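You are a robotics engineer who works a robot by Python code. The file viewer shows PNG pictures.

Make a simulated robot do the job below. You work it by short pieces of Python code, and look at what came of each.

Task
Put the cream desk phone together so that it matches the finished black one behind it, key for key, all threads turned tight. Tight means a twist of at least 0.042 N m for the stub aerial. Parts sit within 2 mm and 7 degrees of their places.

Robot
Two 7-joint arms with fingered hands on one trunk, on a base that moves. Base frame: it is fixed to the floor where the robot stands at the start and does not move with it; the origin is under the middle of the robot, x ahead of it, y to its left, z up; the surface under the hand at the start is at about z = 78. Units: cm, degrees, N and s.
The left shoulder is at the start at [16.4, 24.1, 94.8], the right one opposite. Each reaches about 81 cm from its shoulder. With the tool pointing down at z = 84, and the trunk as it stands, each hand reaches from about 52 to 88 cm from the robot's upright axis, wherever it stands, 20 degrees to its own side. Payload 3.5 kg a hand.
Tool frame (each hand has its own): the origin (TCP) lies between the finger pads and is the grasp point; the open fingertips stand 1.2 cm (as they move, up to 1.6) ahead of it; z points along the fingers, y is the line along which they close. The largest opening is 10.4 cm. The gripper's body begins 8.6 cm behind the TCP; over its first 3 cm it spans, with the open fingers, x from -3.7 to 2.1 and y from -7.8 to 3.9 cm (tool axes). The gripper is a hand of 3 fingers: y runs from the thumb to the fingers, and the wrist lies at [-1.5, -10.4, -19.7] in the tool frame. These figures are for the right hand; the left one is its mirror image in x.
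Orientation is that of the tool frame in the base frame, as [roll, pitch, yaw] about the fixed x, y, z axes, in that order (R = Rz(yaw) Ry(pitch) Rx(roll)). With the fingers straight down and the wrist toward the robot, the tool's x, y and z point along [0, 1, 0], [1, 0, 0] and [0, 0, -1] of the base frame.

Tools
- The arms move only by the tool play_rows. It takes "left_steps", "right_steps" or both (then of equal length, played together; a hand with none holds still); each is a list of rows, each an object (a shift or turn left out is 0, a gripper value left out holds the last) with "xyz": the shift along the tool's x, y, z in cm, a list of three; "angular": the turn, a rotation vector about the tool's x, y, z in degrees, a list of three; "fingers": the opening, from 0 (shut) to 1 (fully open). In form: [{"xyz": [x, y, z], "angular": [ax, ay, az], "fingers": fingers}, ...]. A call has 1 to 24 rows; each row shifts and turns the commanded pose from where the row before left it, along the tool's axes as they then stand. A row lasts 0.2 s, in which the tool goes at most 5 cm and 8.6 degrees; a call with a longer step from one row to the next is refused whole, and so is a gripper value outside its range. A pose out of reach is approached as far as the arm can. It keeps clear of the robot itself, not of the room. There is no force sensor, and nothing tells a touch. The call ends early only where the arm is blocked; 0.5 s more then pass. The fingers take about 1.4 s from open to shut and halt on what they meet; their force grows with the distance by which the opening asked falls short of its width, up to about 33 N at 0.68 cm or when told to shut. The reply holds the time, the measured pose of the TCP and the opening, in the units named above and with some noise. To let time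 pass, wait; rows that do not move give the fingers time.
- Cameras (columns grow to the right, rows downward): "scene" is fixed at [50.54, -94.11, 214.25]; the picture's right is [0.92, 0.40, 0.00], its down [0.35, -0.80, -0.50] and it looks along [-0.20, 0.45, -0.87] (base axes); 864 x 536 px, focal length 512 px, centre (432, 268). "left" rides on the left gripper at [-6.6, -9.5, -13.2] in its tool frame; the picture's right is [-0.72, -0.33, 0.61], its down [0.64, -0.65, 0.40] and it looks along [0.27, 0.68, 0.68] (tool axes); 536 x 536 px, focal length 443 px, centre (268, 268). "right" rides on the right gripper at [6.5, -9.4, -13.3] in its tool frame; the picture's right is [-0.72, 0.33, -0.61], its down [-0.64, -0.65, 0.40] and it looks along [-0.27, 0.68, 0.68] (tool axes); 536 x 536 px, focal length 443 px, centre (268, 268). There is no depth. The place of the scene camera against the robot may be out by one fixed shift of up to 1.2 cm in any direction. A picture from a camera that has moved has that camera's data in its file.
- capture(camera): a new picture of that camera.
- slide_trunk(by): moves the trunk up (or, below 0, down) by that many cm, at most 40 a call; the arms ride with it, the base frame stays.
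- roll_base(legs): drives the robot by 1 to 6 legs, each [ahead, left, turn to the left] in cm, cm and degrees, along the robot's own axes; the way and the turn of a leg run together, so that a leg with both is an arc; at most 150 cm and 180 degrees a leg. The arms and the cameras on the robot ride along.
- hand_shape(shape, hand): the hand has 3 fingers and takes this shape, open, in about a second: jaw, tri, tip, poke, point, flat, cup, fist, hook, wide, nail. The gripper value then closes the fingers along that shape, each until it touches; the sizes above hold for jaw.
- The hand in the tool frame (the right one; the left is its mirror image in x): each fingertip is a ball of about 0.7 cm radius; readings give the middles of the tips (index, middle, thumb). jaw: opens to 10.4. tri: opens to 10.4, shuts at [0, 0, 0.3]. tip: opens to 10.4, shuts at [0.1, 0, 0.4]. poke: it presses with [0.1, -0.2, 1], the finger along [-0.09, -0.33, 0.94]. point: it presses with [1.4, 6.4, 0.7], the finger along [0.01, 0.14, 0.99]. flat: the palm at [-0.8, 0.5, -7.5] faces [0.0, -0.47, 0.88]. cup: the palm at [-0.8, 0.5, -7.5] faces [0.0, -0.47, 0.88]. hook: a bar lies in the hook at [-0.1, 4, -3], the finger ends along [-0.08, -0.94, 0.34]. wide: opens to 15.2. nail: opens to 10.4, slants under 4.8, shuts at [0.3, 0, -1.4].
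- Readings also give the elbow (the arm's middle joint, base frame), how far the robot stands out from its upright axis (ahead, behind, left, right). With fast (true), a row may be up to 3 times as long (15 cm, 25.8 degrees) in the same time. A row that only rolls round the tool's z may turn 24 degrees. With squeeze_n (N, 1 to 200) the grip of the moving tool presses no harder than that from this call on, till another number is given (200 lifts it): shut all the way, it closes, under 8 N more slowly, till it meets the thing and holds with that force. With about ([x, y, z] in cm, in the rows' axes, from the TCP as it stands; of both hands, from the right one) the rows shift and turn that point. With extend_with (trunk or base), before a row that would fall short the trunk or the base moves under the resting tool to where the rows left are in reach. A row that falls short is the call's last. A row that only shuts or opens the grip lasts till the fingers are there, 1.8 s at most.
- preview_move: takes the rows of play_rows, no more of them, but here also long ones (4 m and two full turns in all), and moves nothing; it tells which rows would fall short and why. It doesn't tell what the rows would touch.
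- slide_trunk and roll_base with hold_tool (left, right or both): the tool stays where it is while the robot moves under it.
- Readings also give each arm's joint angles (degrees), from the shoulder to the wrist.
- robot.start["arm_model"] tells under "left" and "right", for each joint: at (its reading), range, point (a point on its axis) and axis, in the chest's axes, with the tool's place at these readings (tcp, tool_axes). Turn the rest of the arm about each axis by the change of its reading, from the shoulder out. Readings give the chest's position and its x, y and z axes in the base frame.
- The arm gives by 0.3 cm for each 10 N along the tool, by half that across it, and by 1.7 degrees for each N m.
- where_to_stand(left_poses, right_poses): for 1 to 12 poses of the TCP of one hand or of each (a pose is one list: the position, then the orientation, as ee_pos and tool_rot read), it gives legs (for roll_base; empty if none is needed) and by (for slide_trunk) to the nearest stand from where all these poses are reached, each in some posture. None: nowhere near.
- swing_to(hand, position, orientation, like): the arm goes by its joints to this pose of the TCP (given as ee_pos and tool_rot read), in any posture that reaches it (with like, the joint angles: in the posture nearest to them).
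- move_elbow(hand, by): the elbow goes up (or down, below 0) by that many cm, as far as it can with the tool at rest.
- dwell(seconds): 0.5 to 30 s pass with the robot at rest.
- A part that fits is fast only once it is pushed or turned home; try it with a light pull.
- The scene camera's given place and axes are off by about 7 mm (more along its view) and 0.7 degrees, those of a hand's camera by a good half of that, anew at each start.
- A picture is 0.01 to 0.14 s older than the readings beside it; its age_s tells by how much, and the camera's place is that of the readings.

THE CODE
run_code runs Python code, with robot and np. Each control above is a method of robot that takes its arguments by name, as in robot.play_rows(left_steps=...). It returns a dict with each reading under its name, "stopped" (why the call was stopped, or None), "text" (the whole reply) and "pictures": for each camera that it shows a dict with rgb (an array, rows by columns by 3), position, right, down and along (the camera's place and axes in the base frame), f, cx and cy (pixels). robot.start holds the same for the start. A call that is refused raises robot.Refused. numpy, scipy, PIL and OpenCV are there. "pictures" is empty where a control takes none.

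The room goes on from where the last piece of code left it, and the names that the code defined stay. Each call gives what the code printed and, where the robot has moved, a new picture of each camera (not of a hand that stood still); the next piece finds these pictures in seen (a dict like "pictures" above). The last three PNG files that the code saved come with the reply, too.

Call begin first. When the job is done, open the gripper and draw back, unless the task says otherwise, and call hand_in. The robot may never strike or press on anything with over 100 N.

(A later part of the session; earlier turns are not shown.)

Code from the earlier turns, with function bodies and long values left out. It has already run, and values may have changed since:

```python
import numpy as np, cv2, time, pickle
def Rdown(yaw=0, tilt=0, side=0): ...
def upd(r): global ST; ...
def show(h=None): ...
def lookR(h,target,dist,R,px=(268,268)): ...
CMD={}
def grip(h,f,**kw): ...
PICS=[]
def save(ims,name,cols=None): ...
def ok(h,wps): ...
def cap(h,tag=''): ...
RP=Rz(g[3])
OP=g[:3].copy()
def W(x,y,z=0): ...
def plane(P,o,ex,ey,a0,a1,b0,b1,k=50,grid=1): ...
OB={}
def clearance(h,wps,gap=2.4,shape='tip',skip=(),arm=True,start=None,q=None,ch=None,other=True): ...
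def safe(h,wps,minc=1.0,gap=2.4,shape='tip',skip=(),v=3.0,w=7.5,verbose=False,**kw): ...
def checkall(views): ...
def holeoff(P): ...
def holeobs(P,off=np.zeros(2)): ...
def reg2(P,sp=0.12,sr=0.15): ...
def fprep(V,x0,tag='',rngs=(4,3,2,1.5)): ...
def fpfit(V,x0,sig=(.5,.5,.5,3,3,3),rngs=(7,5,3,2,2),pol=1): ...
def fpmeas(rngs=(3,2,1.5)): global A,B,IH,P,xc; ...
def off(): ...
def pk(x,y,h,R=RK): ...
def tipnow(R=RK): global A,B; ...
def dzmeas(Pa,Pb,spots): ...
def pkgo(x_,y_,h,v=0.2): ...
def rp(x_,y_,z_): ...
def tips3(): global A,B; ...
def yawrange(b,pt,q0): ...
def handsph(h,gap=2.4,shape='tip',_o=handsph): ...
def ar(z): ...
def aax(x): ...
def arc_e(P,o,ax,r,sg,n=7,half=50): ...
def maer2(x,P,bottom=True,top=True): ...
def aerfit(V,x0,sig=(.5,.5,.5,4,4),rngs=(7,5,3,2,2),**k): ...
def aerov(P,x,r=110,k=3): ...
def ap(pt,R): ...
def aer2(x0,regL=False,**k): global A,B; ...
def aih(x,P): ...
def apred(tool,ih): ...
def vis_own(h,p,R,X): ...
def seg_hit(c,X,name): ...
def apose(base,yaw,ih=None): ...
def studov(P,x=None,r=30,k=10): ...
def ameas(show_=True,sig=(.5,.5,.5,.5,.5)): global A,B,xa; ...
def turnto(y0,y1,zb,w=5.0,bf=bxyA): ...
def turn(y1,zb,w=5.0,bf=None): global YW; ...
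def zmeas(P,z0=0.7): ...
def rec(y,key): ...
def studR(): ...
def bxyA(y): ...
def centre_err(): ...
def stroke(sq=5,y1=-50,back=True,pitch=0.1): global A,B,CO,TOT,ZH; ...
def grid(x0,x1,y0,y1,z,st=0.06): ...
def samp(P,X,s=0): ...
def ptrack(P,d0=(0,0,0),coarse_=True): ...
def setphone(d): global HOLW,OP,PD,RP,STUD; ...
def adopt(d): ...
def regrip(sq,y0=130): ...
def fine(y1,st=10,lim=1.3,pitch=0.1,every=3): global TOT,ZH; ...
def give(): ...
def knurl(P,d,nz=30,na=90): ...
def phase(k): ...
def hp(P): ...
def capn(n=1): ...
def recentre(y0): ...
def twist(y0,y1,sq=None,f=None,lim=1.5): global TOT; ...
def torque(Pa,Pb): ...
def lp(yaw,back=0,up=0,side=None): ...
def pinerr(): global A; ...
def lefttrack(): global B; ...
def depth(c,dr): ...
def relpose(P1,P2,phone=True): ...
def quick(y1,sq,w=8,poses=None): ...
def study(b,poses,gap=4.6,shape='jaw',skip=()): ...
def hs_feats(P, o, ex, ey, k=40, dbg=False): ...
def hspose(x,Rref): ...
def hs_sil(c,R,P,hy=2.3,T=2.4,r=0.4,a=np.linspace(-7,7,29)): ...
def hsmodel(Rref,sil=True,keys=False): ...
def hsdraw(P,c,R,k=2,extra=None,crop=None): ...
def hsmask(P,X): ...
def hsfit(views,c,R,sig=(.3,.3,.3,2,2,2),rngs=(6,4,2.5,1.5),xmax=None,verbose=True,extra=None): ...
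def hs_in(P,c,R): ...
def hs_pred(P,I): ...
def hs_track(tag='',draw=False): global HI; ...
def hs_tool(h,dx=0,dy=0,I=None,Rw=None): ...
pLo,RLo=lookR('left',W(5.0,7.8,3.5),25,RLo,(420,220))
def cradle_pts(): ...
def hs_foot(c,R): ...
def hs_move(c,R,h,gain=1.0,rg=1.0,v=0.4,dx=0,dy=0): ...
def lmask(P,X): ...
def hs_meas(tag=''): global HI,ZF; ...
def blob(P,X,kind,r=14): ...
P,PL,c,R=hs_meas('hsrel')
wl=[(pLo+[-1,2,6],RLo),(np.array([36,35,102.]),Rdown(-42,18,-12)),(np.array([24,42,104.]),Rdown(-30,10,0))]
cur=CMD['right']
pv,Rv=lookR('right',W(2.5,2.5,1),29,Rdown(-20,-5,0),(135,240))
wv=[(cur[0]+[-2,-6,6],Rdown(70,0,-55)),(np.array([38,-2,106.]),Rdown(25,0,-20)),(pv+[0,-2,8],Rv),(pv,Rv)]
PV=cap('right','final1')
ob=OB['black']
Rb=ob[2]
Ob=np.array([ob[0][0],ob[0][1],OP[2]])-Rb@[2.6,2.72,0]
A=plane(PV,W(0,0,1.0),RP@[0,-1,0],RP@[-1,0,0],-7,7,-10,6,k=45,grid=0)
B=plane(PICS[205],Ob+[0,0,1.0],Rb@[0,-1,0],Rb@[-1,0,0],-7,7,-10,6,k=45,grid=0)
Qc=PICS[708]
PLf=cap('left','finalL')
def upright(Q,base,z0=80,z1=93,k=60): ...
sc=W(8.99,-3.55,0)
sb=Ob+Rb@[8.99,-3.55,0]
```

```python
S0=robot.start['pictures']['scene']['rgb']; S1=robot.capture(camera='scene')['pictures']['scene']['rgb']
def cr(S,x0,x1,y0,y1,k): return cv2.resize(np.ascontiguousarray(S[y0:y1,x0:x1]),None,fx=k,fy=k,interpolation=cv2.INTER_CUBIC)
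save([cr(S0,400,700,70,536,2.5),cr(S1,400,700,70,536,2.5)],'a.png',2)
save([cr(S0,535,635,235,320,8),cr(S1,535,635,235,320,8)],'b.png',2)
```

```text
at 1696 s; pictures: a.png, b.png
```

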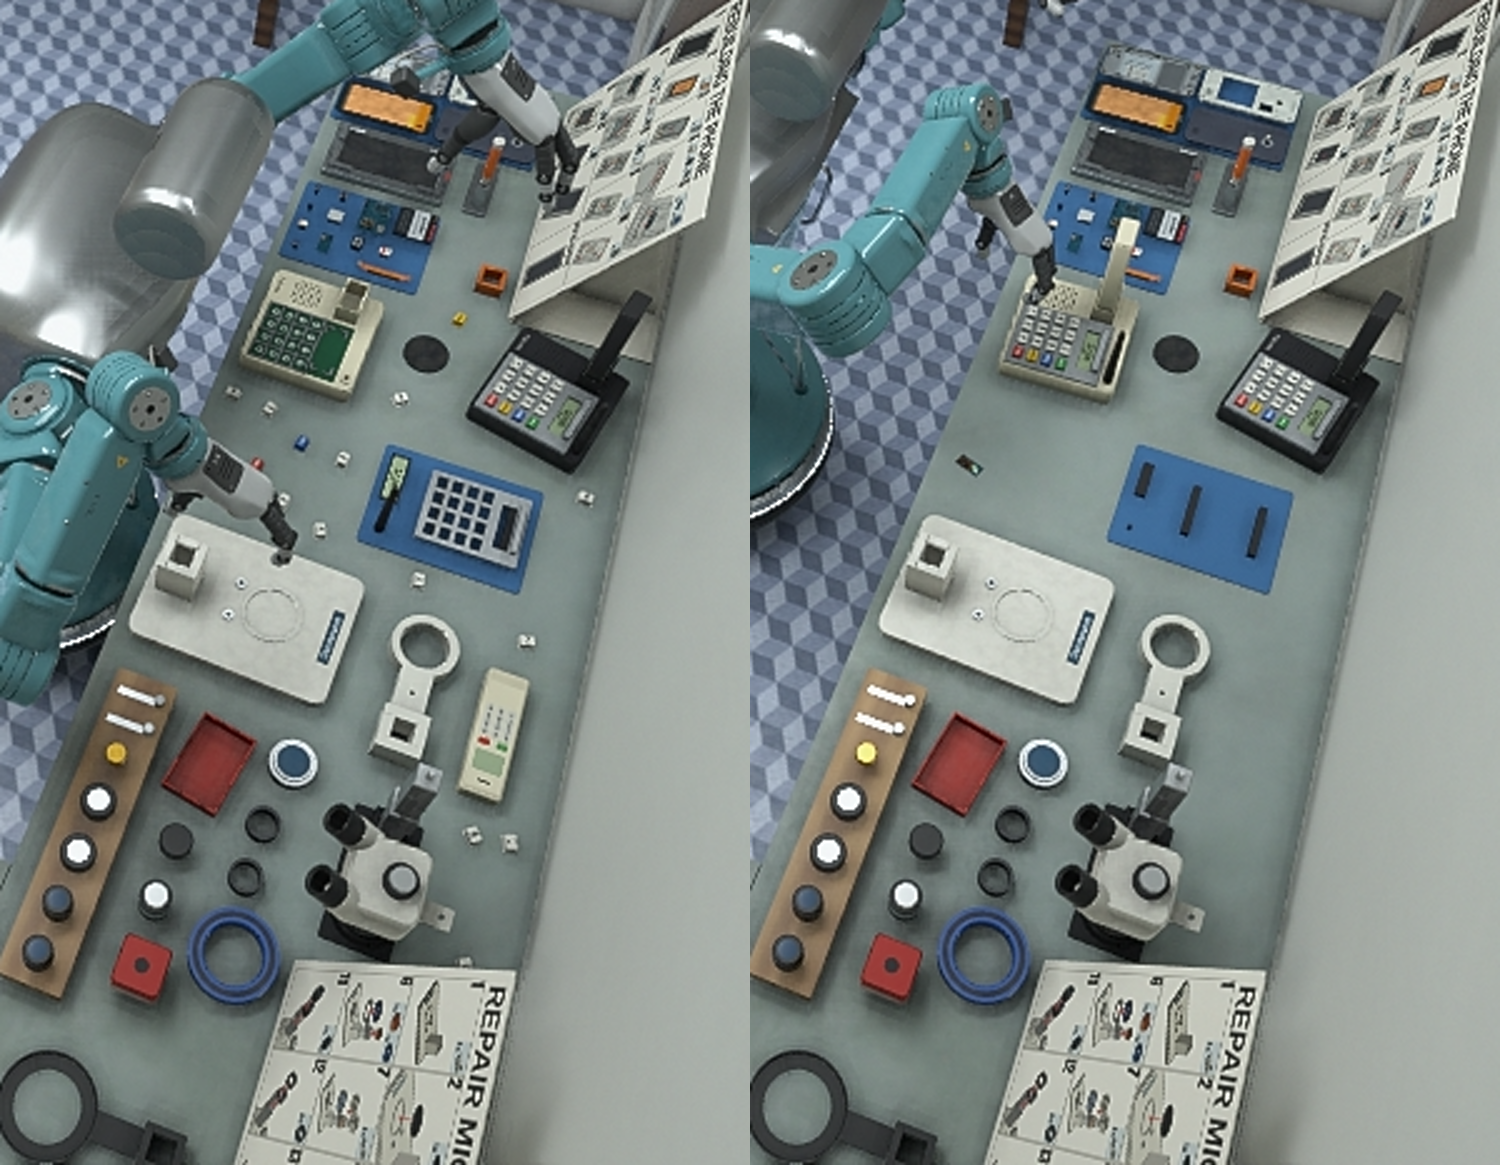

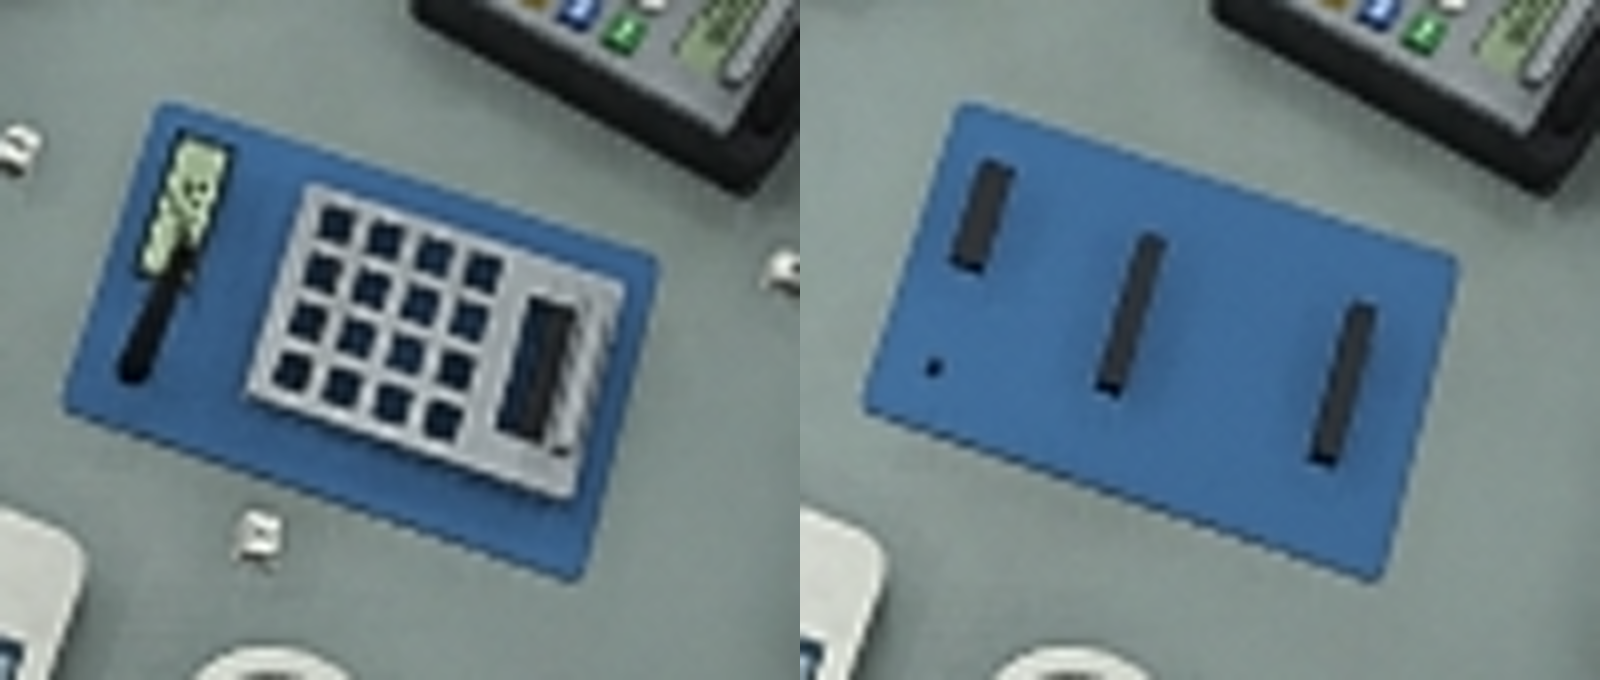

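```python
cur=CMD['right']
wb=[(cur[0]+[-1,-3,8],cur[1]),(np.array([27,-8,106.]),Rdown(0,0,0))]
print(ok('right',wb)); safe('right',wb,gap=6.6,shape='jaw',minc=3,v=2.5,verbose=True)
grip('right',1.0)
upd(robot.hand_shape(shape='jaw',hand='left')); upd(robot.dwell(seconds=3)); show()
PE=cap('left','end'); print(reg2(PE))
c2,R2=hsfit([PE],c,R,rngs=(3,2,1.5),extra=lambda Q,X:(X-OP)[:,2]>3.2); print([a.round(2) for a in hs_foot(c2,R2)])
```

```text
(True, 'every row is in reach\nright fingertips at the last pose, as now bent (base frame): [[31.1, -7.5, 105.6], [31.0, -9.2, 105.6], [23.0, -8.0, 105.8]]')
clear [(9.1, 'hs', 23), (10.23, 'aer', 19), (10.59, 'keys', 30), (11.07, 'fplate', 30)]
left [24.07, 42.01, 104.11] [170.2, 0.2, 60.2] gap 10.37 q [133.2, 68.5, -47.3, 119.3, 107.1, -95.4, 30.0] elb [5.9, 67.14, 100.66]
right [27.13, -8.17, 106.16] [-179.9, 0.1, 89.6] gap 9.53 q [158.9, 53.6, -77.2, 109.5, 100.9, -106.8, 58.5] elb [8.69, -30.89, 109.33]
(41, [0.02, -0.09, -0.07, 0.09, -0.01, -0.09], 0.07)
 hsfit d [-0.05  0.07  0.05 -0.12  0.24  0.39] rms 0.32 202
[array([5.93, 7.9 , 0.04]), array([ 0.29, -0.08,  0.33])]
at 1709 s; pictures: scene, right, left
```

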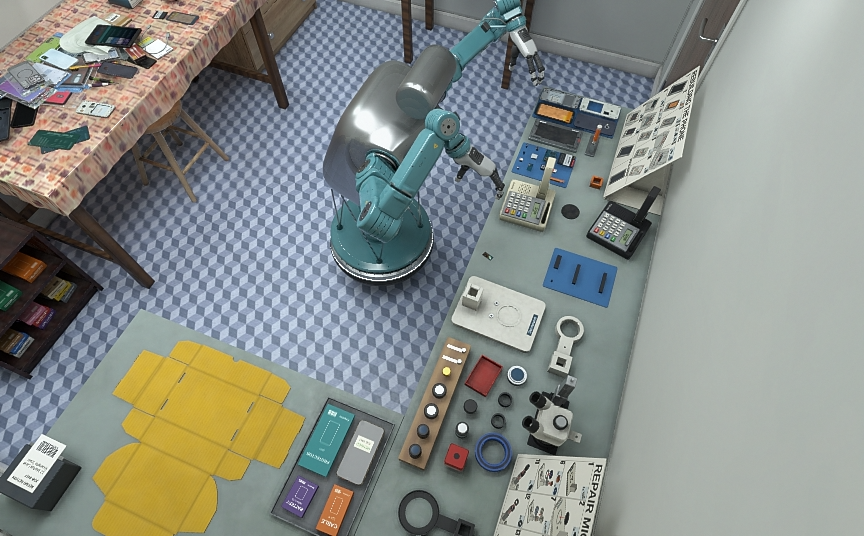

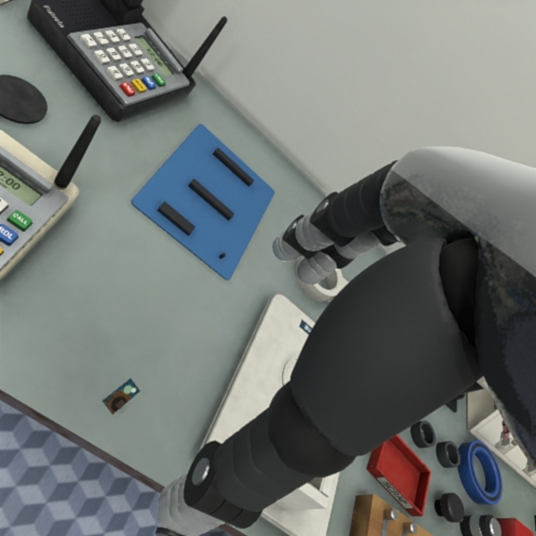

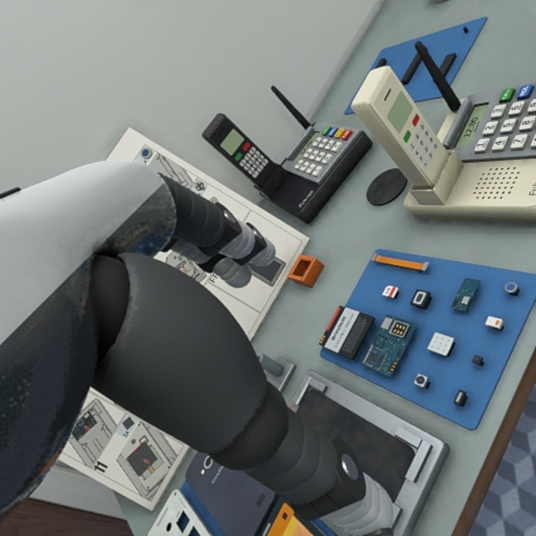

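Request:
hand_in()

```text
Handed in.
```

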